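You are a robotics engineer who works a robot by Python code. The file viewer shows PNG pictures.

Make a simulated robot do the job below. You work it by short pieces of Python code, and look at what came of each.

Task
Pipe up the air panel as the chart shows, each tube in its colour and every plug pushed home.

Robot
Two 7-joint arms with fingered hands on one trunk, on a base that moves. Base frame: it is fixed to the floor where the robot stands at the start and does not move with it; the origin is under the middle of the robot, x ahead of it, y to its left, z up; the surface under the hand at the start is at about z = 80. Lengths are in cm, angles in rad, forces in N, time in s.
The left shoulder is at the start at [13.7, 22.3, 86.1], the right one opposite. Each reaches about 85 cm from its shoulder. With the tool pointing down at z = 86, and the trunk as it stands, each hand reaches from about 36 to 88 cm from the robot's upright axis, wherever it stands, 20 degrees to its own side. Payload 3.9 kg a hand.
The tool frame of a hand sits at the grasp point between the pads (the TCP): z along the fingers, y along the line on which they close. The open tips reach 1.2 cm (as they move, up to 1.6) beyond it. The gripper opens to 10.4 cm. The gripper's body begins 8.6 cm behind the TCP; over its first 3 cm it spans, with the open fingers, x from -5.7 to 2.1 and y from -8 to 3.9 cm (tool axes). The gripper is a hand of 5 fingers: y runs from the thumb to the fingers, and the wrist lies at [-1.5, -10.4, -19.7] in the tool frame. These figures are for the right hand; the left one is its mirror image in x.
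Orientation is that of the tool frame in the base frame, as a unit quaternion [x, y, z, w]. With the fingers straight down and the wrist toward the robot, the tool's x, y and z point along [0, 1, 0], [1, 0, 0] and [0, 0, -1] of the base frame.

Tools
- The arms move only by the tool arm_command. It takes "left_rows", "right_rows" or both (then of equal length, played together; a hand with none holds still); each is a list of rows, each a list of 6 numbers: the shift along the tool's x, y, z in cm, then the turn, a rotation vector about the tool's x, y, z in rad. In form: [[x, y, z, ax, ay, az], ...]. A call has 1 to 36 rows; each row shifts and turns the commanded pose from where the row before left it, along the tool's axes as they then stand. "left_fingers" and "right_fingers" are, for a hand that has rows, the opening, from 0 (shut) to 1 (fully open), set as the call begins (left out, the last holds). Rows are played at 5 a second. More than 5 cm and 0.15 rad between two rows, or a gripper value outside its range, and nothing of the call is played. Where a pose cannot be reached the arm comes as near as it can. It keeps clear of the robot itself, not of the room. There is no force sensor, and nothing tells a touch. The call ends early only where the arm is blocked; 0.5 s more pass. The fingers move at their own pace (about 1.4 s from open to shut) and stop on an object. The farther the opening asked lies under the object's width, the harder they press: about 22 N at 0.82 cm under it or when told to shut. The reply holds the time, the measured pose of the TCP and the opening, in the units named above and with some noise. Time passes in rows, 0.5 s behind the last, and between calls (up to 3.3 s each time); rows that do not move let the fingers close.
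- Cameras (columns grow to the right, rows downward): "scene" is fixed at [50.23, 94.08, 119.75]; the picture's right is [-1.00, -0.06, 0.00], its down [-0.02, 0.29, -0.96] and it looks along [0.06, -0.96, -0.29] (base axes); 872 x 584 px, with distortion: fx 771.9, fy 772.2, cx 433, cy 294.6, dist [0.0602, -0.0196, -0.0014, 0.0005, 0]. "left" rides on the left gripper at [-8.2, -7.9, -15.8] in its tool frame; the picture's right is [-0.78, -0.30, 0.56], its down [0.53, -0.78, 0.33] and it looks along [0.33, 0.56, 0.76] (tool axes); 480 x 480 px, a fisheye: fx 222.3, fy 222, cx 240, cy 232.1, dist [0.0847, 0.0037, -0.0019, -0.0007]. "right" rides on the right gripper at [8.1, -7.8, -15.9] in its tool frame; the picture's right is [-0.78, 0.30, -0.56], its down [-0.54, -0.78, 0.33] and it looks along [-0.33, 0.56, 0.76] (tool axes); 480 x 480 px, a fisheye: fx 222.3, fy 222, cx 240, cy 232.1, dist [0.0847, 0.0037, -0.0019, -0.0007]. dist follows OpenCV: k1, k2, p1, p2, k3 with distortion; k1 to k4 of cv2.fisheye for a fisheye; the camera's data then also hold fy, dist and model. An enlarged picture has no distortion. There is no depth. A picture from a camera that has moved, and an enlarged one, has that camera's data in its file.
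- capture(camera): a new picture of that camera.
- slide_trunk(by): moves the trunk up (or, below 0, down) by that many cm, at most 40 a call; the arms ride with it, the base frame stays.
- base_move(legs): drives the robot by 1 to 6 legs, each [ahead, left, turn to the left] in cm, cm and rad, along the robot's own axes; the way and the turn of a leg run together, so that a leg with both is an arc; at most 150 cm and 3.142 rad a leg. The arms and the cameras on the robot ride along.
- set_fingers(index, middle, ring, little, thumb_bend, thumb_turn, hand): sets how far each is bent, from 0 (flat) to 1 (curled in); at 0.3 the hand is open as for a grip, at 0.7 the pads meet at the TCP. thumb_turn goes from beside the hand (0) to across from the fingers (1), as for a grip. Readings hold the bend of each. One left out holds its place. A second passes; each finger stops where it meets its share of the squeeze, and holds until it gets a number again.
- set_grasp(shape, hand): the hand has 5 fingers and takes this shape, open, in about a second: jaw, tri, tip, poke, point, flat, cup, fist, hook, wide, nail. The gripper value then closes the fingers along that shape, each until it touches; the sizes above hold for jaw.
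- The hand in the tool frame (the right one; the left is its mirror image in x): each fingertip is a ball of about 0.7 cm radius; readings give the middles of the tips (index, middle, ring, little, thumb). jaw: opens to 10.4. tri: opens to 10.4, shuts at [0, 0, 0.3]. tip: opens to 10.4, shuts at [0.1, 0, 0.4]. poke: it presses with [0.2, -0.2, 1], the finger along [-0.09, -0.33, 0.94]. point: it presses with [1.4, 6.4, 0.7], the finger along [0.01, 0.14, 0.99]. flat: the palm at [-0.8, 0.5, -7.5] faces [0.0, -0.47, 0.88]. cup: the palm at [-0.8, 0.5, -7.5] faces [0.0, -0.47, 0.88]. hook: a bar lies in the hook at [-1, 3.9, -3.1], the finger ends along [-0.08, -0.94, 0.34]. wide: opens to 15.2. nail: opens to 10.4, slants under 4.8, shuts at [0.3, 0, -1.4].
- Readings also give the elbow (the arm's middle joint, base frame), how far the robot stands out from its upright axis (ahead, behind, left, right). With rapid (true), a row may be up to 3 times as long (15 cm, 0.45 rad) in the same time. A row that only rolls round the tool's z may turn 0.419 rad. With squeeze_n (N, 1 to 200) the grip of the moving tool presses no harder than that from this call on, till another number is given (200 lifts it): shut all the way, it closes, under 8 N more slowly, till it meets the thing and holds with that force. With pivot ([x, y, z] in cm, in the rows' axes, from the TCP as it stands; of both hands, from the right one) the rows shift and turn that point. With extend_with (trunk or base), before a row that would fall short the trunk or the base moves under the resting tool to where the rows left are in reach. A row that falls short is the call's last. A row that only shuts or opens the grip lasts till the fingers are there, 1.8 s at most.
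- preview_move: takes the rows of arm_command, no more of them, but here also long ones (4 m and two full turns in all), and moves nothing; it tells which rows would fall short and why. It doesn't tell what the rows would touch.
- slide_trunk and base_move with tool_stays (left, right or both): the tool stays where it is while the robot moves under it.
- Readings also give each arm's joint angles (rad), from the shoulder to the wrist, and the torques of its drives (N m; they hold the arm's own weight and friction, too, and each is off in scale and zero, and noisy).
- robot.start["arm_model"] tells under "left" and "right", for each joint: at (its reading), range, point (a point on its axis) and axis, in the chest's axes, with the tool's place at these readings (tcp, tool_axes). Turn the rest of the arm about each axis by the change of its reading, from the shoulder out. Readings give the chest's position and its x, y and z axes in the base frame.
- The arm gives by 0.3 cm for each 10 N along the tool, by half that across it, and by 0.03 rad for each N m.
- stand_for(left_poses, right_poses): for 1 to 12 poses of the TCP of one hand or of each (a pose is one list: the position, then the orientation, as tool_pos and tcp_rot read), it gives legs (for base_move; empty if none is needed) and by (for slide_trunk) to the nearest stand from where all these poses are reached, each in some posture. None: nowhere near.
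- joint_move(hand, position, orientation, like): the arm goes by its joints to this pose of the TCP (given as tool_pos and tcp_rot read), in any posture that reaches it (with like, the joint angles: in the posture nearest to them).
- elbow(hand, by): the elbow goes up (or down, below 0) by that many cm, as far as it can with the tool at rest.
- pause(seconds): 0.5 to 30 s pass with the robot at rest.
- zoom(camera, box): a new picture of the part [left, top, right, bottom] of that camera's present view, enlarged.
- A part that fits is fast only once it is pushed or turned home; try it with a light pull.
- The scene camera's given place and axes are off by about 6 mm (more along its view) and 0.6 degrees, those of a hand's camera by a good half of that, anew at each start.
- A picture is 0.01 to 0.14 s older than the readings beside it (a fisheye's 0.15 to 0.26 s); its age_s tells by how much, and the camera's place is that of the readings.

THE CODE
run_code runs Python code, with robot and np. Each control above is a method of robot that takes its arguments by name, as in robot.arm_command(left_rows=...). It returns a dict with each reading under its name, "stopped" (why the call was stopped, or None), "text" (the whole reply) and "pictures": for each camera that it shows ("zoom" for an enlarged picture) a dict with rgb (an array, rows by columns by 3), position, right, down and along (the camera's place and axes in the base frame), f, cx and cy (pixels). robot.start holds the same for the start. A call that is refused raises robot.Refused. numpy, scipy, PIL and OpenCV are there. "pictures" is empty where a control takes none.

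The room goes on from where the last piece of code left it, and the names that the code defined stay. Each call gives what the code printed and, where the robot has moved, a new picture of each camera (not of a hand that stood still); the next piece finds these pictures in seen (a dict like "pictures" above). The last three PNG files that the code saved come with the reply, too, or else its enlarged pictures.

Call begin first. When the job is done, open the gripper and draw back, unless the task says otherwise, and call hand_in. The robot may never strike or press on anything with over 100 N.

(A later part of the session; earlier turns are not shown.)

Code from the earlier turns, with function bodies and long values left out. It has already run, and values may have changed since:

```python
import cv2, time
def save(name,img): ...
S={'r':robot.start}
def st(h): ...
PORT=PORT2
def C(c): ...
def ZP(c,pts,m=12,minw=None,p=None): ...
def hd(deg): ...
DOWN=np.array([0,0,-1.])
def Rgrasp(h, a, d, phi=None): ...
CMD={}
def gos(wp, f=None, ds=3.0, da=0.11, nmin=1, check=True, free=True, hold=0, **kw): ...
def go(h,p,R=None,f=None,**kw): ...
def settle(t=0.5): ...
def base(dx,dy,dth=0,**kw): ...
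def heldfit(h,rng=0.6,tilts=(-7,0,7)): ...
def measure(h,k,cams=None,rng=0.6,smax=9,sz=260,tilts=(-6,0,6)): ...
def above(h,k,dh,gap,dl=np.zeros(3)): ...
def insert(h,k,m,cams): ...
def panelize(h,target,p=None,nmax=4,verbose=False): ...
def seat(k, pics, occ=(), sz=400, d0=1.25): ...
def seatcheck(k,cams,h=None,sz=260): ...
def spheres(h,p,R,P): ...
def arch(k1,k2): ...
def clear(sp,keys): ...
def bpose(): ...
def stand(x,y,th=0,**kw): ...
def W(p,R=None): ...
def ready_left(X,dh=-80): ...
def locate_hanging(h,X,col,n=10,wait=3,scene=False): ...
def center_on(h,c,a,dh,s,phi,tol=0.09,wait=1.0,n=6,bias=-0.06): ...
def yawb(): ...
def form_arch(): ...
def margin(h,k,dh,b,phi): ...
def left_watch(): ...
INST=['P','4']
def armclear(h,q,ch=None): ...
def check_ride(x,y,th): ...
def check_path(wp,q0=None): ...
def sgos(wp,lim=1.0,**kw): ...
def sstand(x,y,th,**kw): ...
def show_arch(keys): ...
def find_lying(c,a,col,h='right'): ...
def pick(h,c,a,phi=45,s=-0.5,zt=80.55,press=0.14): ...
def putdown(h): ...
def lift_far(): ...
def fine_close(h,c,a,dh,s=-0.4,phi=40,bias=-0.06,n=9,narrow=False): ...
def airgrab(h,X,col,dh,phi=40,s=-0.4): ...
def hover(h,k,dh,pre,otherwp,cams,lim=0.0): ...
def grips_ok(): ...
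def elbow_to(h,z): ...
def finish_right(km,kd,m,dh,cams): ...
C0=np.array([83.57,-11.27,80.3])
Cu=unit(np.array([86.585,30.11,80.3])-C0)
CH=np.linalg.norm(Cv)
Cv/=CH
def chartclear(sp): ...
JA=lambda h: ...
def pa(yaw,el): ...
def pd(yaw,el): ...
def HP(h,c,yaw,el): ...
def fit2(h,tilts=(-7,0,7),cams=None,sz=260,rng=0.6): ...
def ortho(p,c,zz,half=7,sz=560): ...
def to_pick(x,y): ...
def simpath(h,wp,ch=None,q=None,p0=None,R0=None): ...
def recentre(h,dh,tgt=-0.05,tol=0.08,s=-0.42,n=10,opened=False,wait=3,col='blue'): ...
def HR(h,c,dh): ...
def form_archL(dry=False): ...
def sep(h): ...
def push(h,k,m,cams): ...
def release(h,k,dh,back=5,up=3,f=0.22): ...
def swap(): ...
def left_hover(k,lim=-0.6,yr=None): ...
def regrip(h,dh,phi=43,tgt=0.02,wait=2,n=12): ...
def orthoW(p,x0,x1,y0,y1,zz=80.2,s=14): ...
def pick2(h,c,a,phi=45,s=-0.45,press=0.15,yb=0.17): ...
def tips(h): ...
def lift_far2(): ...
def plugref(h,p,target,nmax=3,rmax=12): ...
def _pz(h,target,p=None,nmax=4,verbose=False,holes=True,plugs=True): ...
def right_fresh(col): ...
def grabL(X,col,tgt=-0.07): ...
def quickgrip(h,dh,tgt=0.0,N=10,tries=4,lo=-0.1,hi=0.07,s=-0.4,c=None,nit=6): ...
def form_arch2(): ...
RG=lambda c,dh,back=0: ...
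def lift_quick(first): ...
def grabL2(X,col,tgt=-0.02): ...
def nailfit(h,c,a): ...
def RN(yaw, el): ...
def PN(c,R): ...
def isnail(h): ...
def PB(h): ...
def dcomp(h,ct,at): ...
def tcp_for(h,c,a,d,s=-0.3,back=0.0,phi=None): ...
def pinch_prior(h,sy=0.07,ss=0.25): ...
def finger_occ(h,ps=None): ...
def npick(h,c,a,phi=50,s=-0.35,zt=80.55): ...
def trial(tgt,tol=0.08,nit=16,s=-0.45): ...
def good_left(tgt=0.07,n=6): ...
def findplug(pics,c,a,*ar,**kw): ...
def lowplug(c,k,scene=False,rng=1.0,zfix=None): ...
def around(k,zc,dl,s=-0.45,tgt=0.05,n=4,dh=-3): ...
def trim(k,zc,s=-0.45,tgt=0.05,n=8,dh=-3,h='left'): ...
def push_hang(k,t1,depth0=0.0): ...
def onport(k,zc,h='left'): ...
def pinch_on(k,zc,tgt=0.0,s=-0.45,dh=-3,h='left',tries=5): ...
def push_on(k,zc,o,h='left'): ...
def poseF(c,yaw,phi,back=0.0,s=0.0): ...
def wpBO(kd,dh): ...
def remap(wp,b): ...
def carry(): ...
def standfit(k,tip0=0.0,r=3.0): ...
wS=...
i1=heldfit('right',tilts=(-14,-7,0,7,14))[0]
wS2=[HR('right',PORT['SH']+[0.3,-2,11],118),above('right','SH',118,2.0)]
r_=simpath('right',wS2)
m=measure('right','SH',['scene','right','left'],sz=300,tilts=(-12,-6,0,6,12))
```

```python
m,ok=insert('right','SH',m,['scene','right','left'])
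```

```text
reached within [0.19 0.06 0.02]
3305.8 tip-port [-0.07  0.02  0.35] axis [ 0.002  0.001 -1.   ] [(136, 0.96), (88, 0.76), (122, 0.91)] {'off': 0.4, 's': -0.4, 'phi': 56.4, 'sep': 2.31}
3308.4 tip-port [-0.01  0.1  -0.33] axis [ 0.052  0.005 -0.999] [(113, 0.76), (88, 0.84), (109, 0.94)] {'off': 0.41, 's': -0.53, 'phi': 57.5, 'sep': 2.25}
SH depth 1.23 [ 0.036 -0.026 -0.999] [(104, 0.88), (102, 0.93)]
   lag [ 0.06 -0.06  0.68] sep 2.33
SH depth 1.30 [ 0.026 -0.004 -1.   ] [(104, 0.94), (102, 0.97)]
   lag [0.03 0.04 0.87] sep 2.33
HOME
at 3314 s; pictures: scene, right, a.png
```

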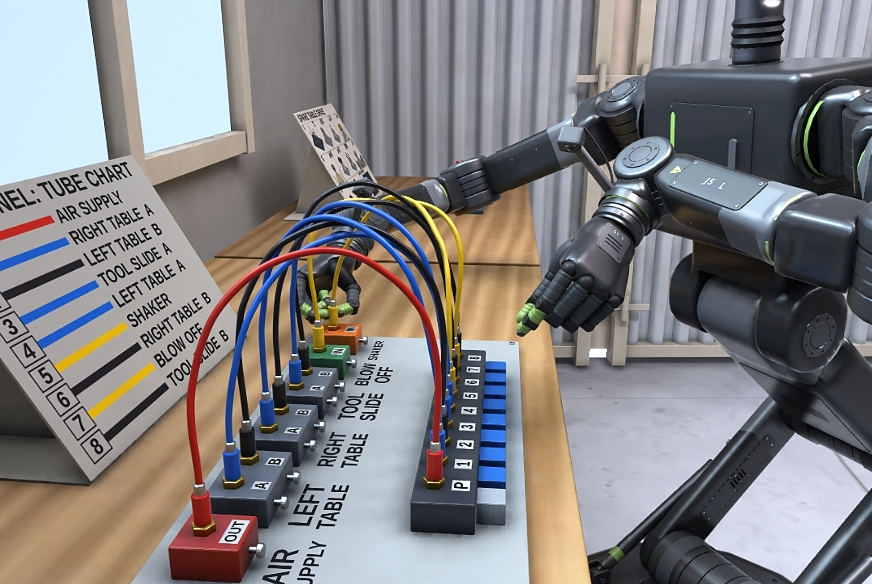

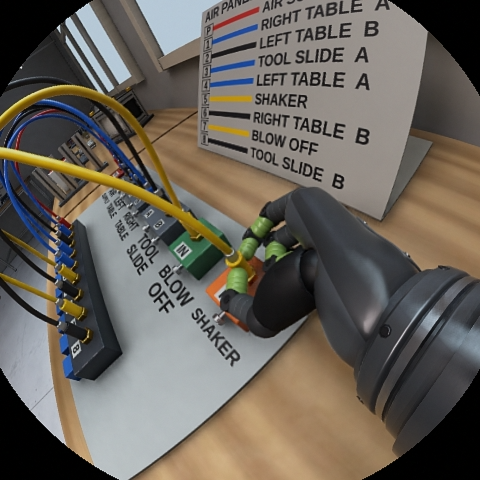

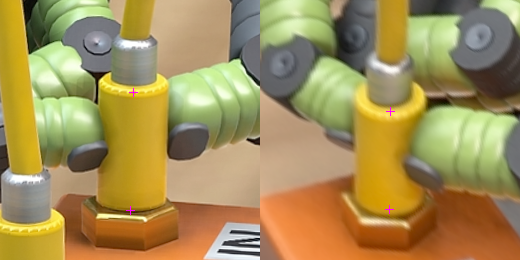

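```python
release('right','SH',118,back=6,up=4,f=0.25);INST.append('5')
sgos({'right':[(PORT['SH']+[2,-16,13],None)]},lim=-0.5,ds=2,hold=1);settle(8)
d1,i1=seatcheck('SH',['scene','right','left']);d2,i2=seatcheck('5',['left']);save('a.png',np.hstack([i1,i2]))
```

```text
clear (5.5, 'ix', '5', 'right', (np.float64(72.0), np.float64(-12.0), np.float64(91.0)))
SH depth 1.29 [ 0.033 -0.006 -0.999] [(116, 0.99), (116, 0.87), (113, 0.96)]
5 depth 1.34 [-0.049 -0.027 -0.998] [(115, 0.93)]
at 3329 s; pictures: scene, right, a.png
```

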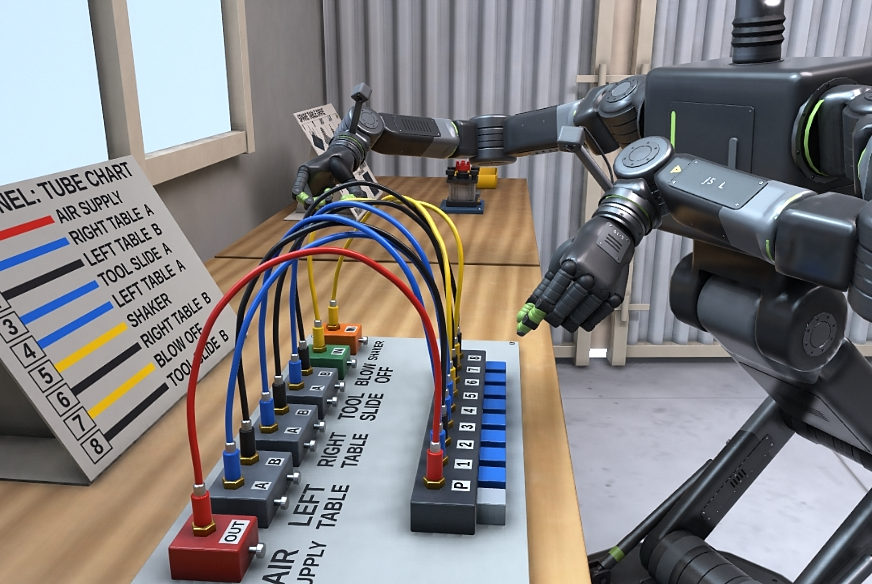

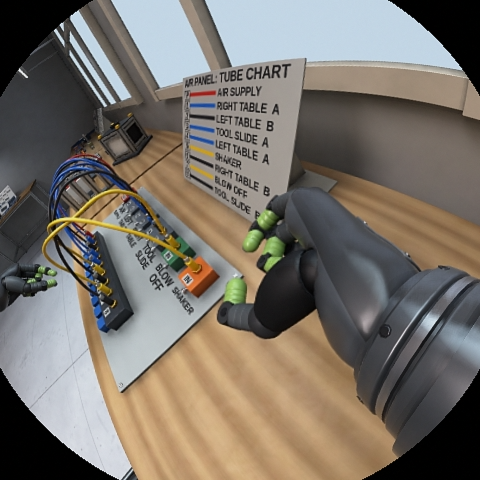

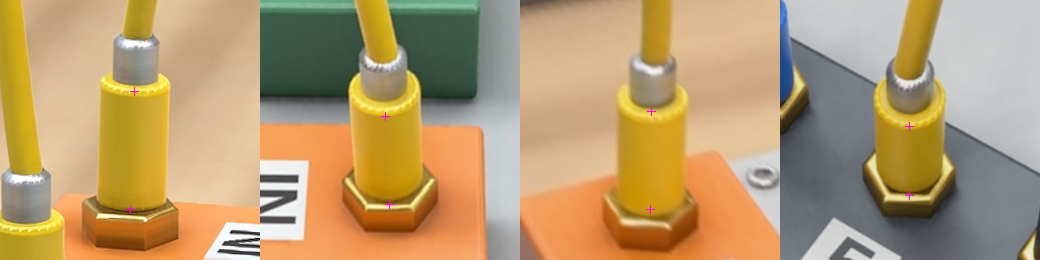

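```python
sgos({'left':[(np.array([40,18,98.]),None),W([46,24,99],Rgrasp('left',DOWN,hd(-55),40))],'right':[(np.array([70,-30,104.]),None)]},ds=2,hold=1);settle(20)
def sheet(keys,camf,sz=190):
    ims=[];out={}
    for k_ in keys:
        try: d_,im=seatcheck(k_,camf(k_),sz=sz);im=np.ascontiguousarray(im[:,:sz])
        except Exception as e: print(k_,'failed',e);d_=np.nan;im=np.zeros((sz,sz,3),np.uint8)
        cv2.putText(im,'%s %.2f'%(k_,d_),(4,16),0,0.55,(255,0,255),2);ims.append(im);out[k_]=round(float(d_),2)
    return out,np.hstack(ims)
MK=['P','1','2','3','4','5','6','7','8'];DK=['AS','LA','LB','RA','RB','TA','TB','BO','SH']
o1,s1=sheet(MK,lambda k_:['left']);o2,s2=sheet(DK,lambda k_:['scene']);o3,s3=sheet(DK,lambda k_:['left'])
save('a.png',np.vstack([s1,s2,s3]));print(o1,o2,o3)
```

```text
clear (8.8, 'ix', '4', 'left', (np.float64(43.0), np.float64(17.0), np.float64(95.0)))
P depth 1.36 [-0.015 -0.017 -1.   ] [(115, 0.96)]
1 depth 1.30 [-0.02  -0.016 -1.   ] [(115, 0.98)]
2 depth 1.35 [-0.017 -0.012 -1.   ] [(114, 0.96)]
3 depth 1.31 [-0.011 -0.005 -1.   ] [(114, 0.97)]
4 depth 1.35 [-0.017  0.009 -1.   ] [(115, 0.97)]
5 depth 1.33 [-0.03  -0.005 -1.   ] [(115, 0.97)]
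6 depth 1.32 [-0.014  0.002 -1.   ] [(114, 0.95)]
7 depth 1.35 [-0.01   0.011 -1.   ] [(116, 0.97)]
8 depth 1.32 [-0.002  0.007 -1.   ] [(115, 0.97)]
AS depth 1.36 [-0.038  0.032 -0.999] [(114, 0.94)]
LA depth 1.36 [-0.011  0.025 -1.   ] [(116, 0.95)]
LB depth 1.35 [-0.006  0.036 -0.999] [(116, 0.95)]
RA depth 1.34 [-0.027  0.028 -0.999] [(116, 0.95)]
RB depth 1.35 [-0.004  0.028 -1.   ] [(110, 0.89)]
TA depth 1.34 [ 0.021  0.012 -1.   ] [(116, 0.94)]
TB depth 1.32 [-0.031  0.017 -0.999] [(100, 0.9)]
BO depth 1.30 [-0.005  0.004 -1.   ] [(116, 0.96)]
SH depth 1.30 [ 0.035  0.009 -0.999] [(116, 0.97)]
AS depth 1.33 [-0.056 -0.018 -0.998] [(116, 0.97)]
LA depth 1.34 [-0.022 -0.013 -1.   ] [(116, 0.97)]
LB depth 1.33 [-0.029 -0.004 -1.   ] [(114, 0.99)]
RA depth 1.31 [-0.036  0.005 -0.999] [(114, 0.99)]
RB depth 1.35 [-0.032 -0.001 -0.999] [(116, 0.97)]
TA depth 1.34 [-0.002 -0.01  -1.   ] [(116, 0.97)]
TB depth 1.30 [-0.05   0.007 -0.999] [(115, 0.97)]
BO depth 1.37 [-0.047  0.021 -0.999] [(116, 0.98)]
SH depth 1.34 [-0.001  0.018 -1.   ] [(114, 0.98)]
{'P': 1.36, '1': 1.3, '2': 1.35, '3': 1.31, '4': 1.35, '5': 1.33, '6': 1.32, '7': 1.35, '8': 1.32} {'AS': 1.36, 'LA': 1.36, 'LB': 1.35, 'RA': 1.34, 'RB': 1.35, 'TA': 1.34, 'TB': 1.32, 'BO': 1.3, 'SH': 1.3} {'AS': 1.33, 'LA': 1.34, 'LB': 1.33, 'RA': 1.31, 'RB': 1.35, 'TA': 1.34, 'TB': 1.3, 'BO': 1.37, 'SH': 1.34}
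at 3352 s; pictures: scene, right, left, a.png
```

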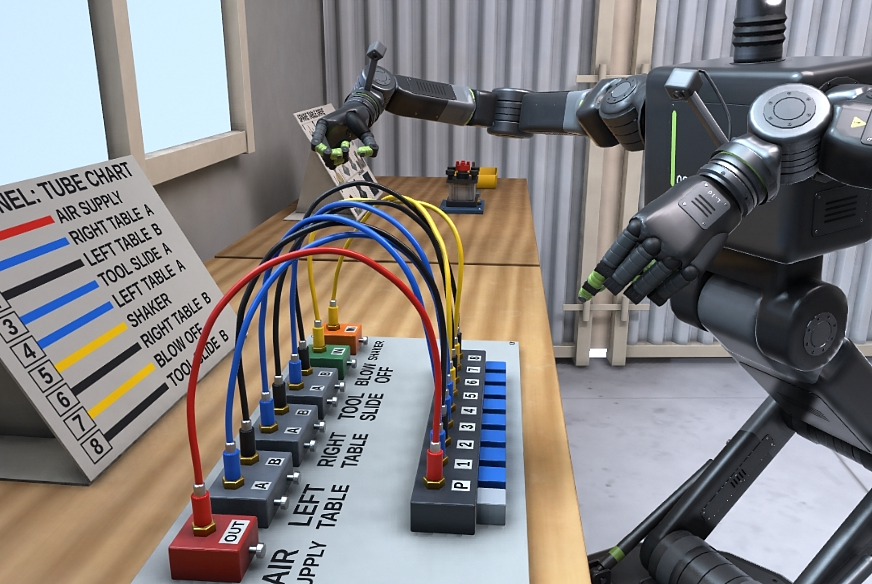

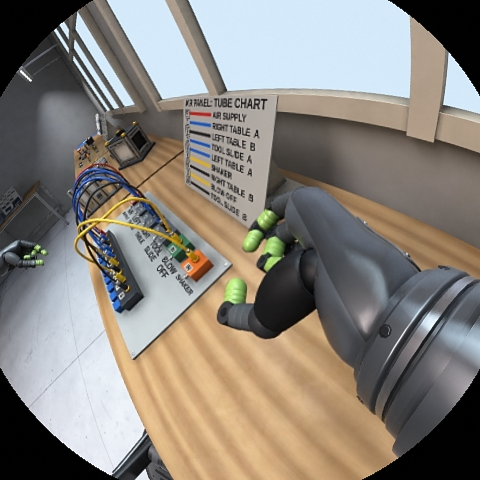

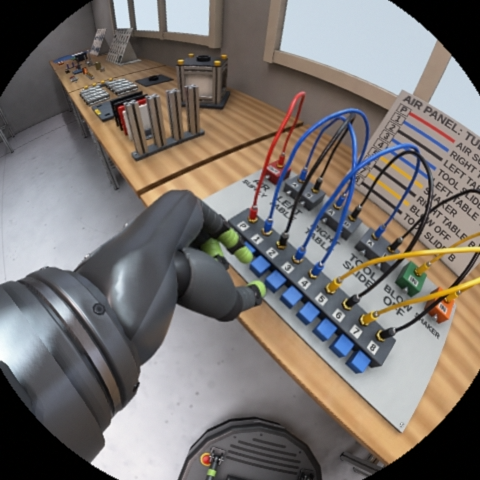

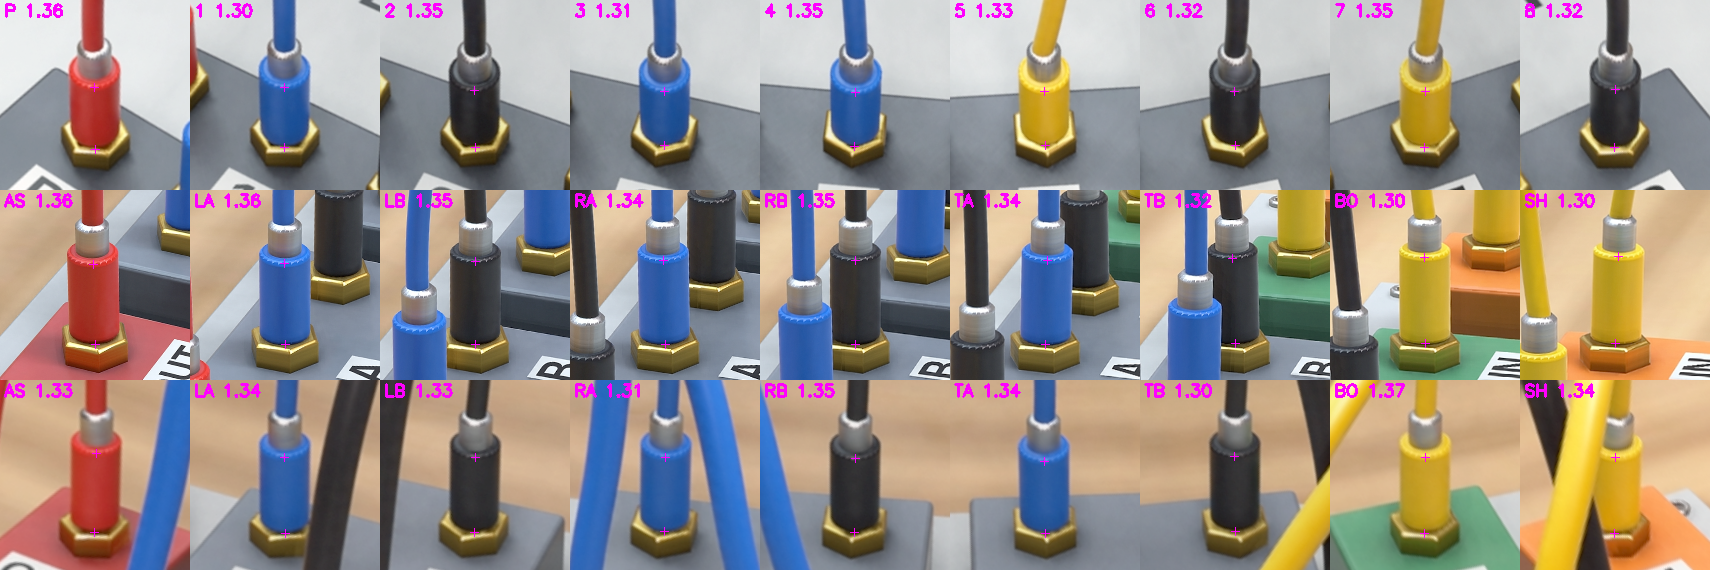

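```python
sgos({'left':[(np.array([44,30,112.]),Rgrasp('left',DOWN,hd(-45),40))]},ds=2.5,hold=1);settle()
pl=C('left');z1=ZP('left',[np.array([x_,y_,z_]) for x_ in (46,76) for y_ in (-10,47) for z_ in (81,100)],3)
z2=ZP('right',[C0,C0+41.6*Cu,C0+CH*Cv,C0+41.6*Cu+CH*Cv],3)
save('a.png',np.hstack([cv2.resize(z1['rgb'],(720,720)),cv2.resize(z2['rgb'],(720,720))]))
base(-18,0,0)
gos({'left':[(CMD['left']['p'],None)],'right':[(CMD['right']['p'],None)]},f={'left':1.0,'right':1.0},nmin=3,hold=5);settle(3)
o2,s2=sheet(['AS','LA','LB','RA','RB','TA','TB','BO','SH'],lambda k_:['scene'],sz=120);st('left');st('right')
```

```text
clear (11.7, 'ix', '2', 'left', (np.float64(41.0), np.float64(26.0), np.float64(105.0)))
base [-6.71, -28.71, 0.499] []
AS depth 1.36 [-0.038  0.032 -0.999] [(114, 0.9)]
LA depth 1.36 [-0.011  0.024 -1.   ] [(116, 0.96)]
LB depth 1.34 [-0.006  0.034 -0.999] [(116, 0.95)]
RA depth 1.33 [-0.027  0.026 -0.999] [(116, 0.96)]
RB depth 1.35 [-0.004  0.027 -1.   ] [(111, 0.9)]
TA depth 1.33 [ 0.021  0.01  -1.   ] [(116, 0.94)]
TB depth 1.32 [-0.032  0.018 -0.999] [(98, 0.92)]
BO depth 1.30 [-0.006  0.006 -1.   ] [(116, 0.97)]
SH depth 1.31 [ 0.034  0.01  -0.999] [(116, 0.97)]
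left [ 27.9   21.27 112.02] z [ 0.456 -0.45  -0.768] y [0.708 0.707 0.006] w 9.24 q [1.663, 1.192, -1.072, 1.794, 1.503, -1.155, 1.15]
right [ 53.83 -38.63 103.95] z [-0.403  0.728 -0.554] y [ 0.882  0.471 -0.023] w 9.47 q [0.887, 1.471, -0.627, 1.581, 2.34, -0.981, 0.241]
at 3374 s; pictures: scene, right, left, a.png
```

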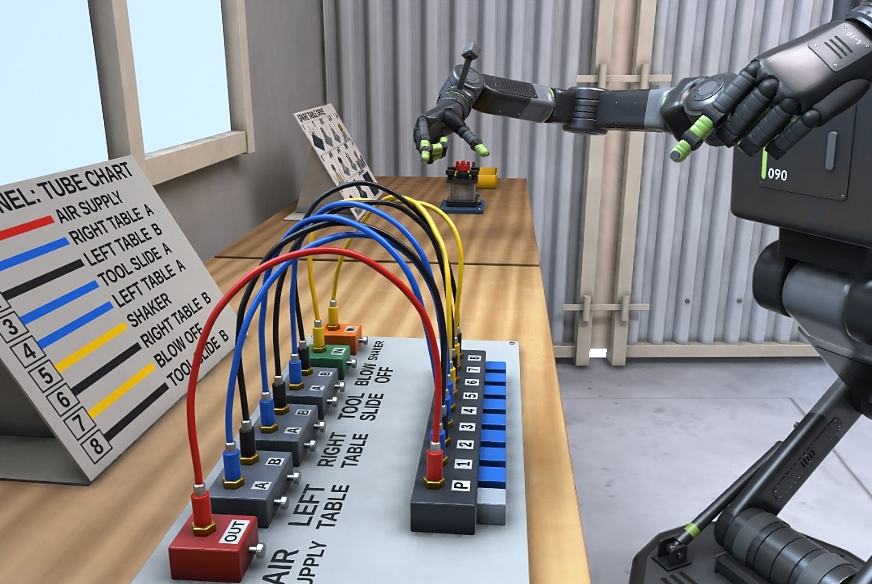

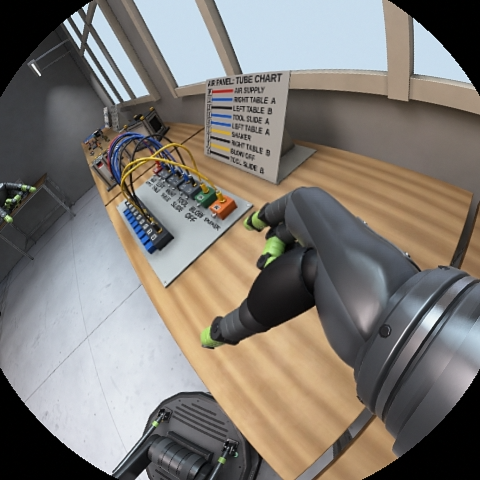

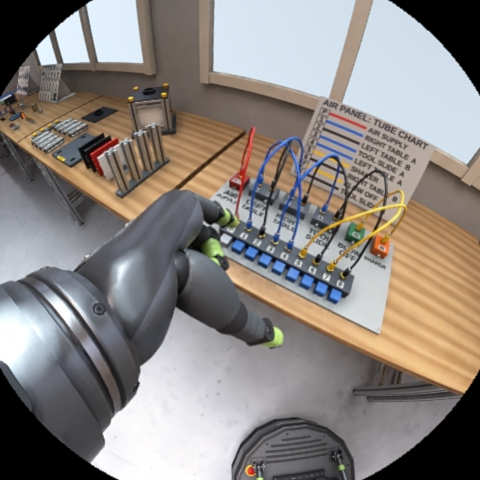

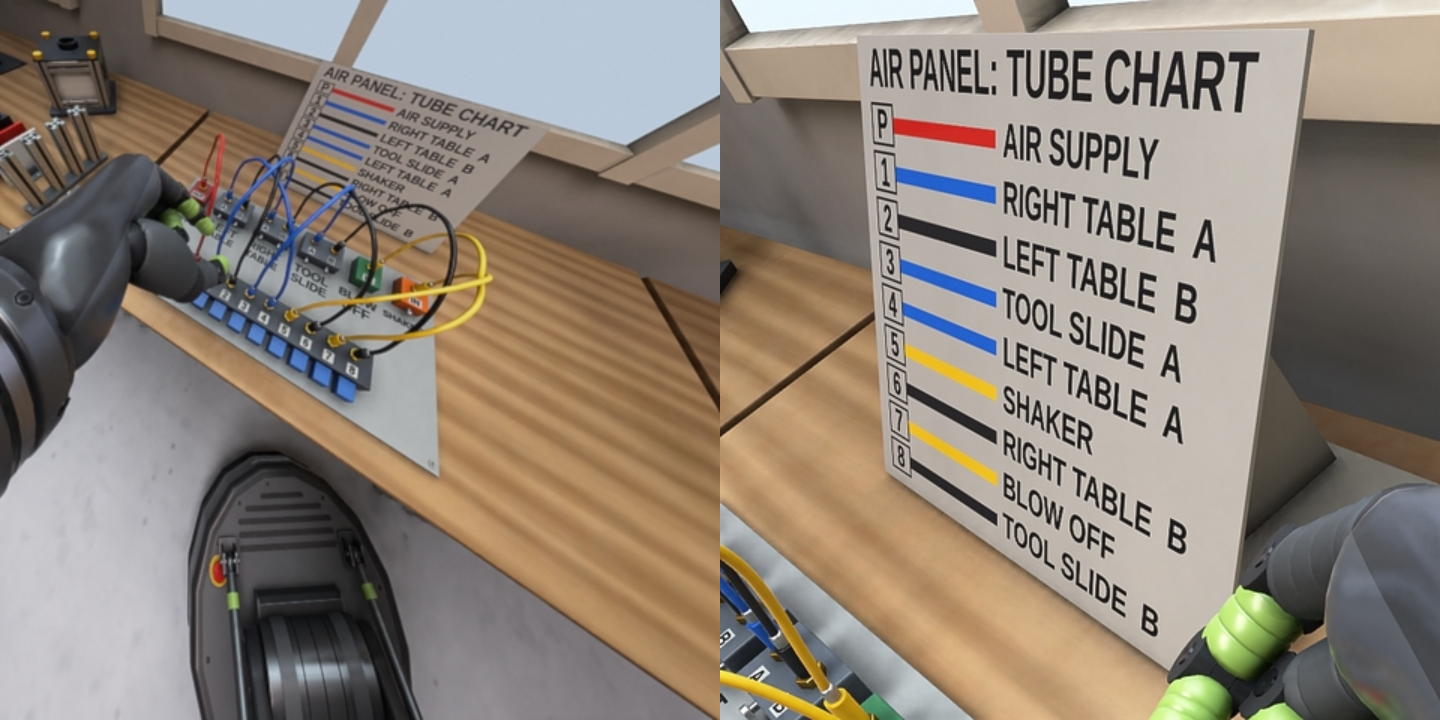

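Request:
hand_in()

```text
Handed in.
```

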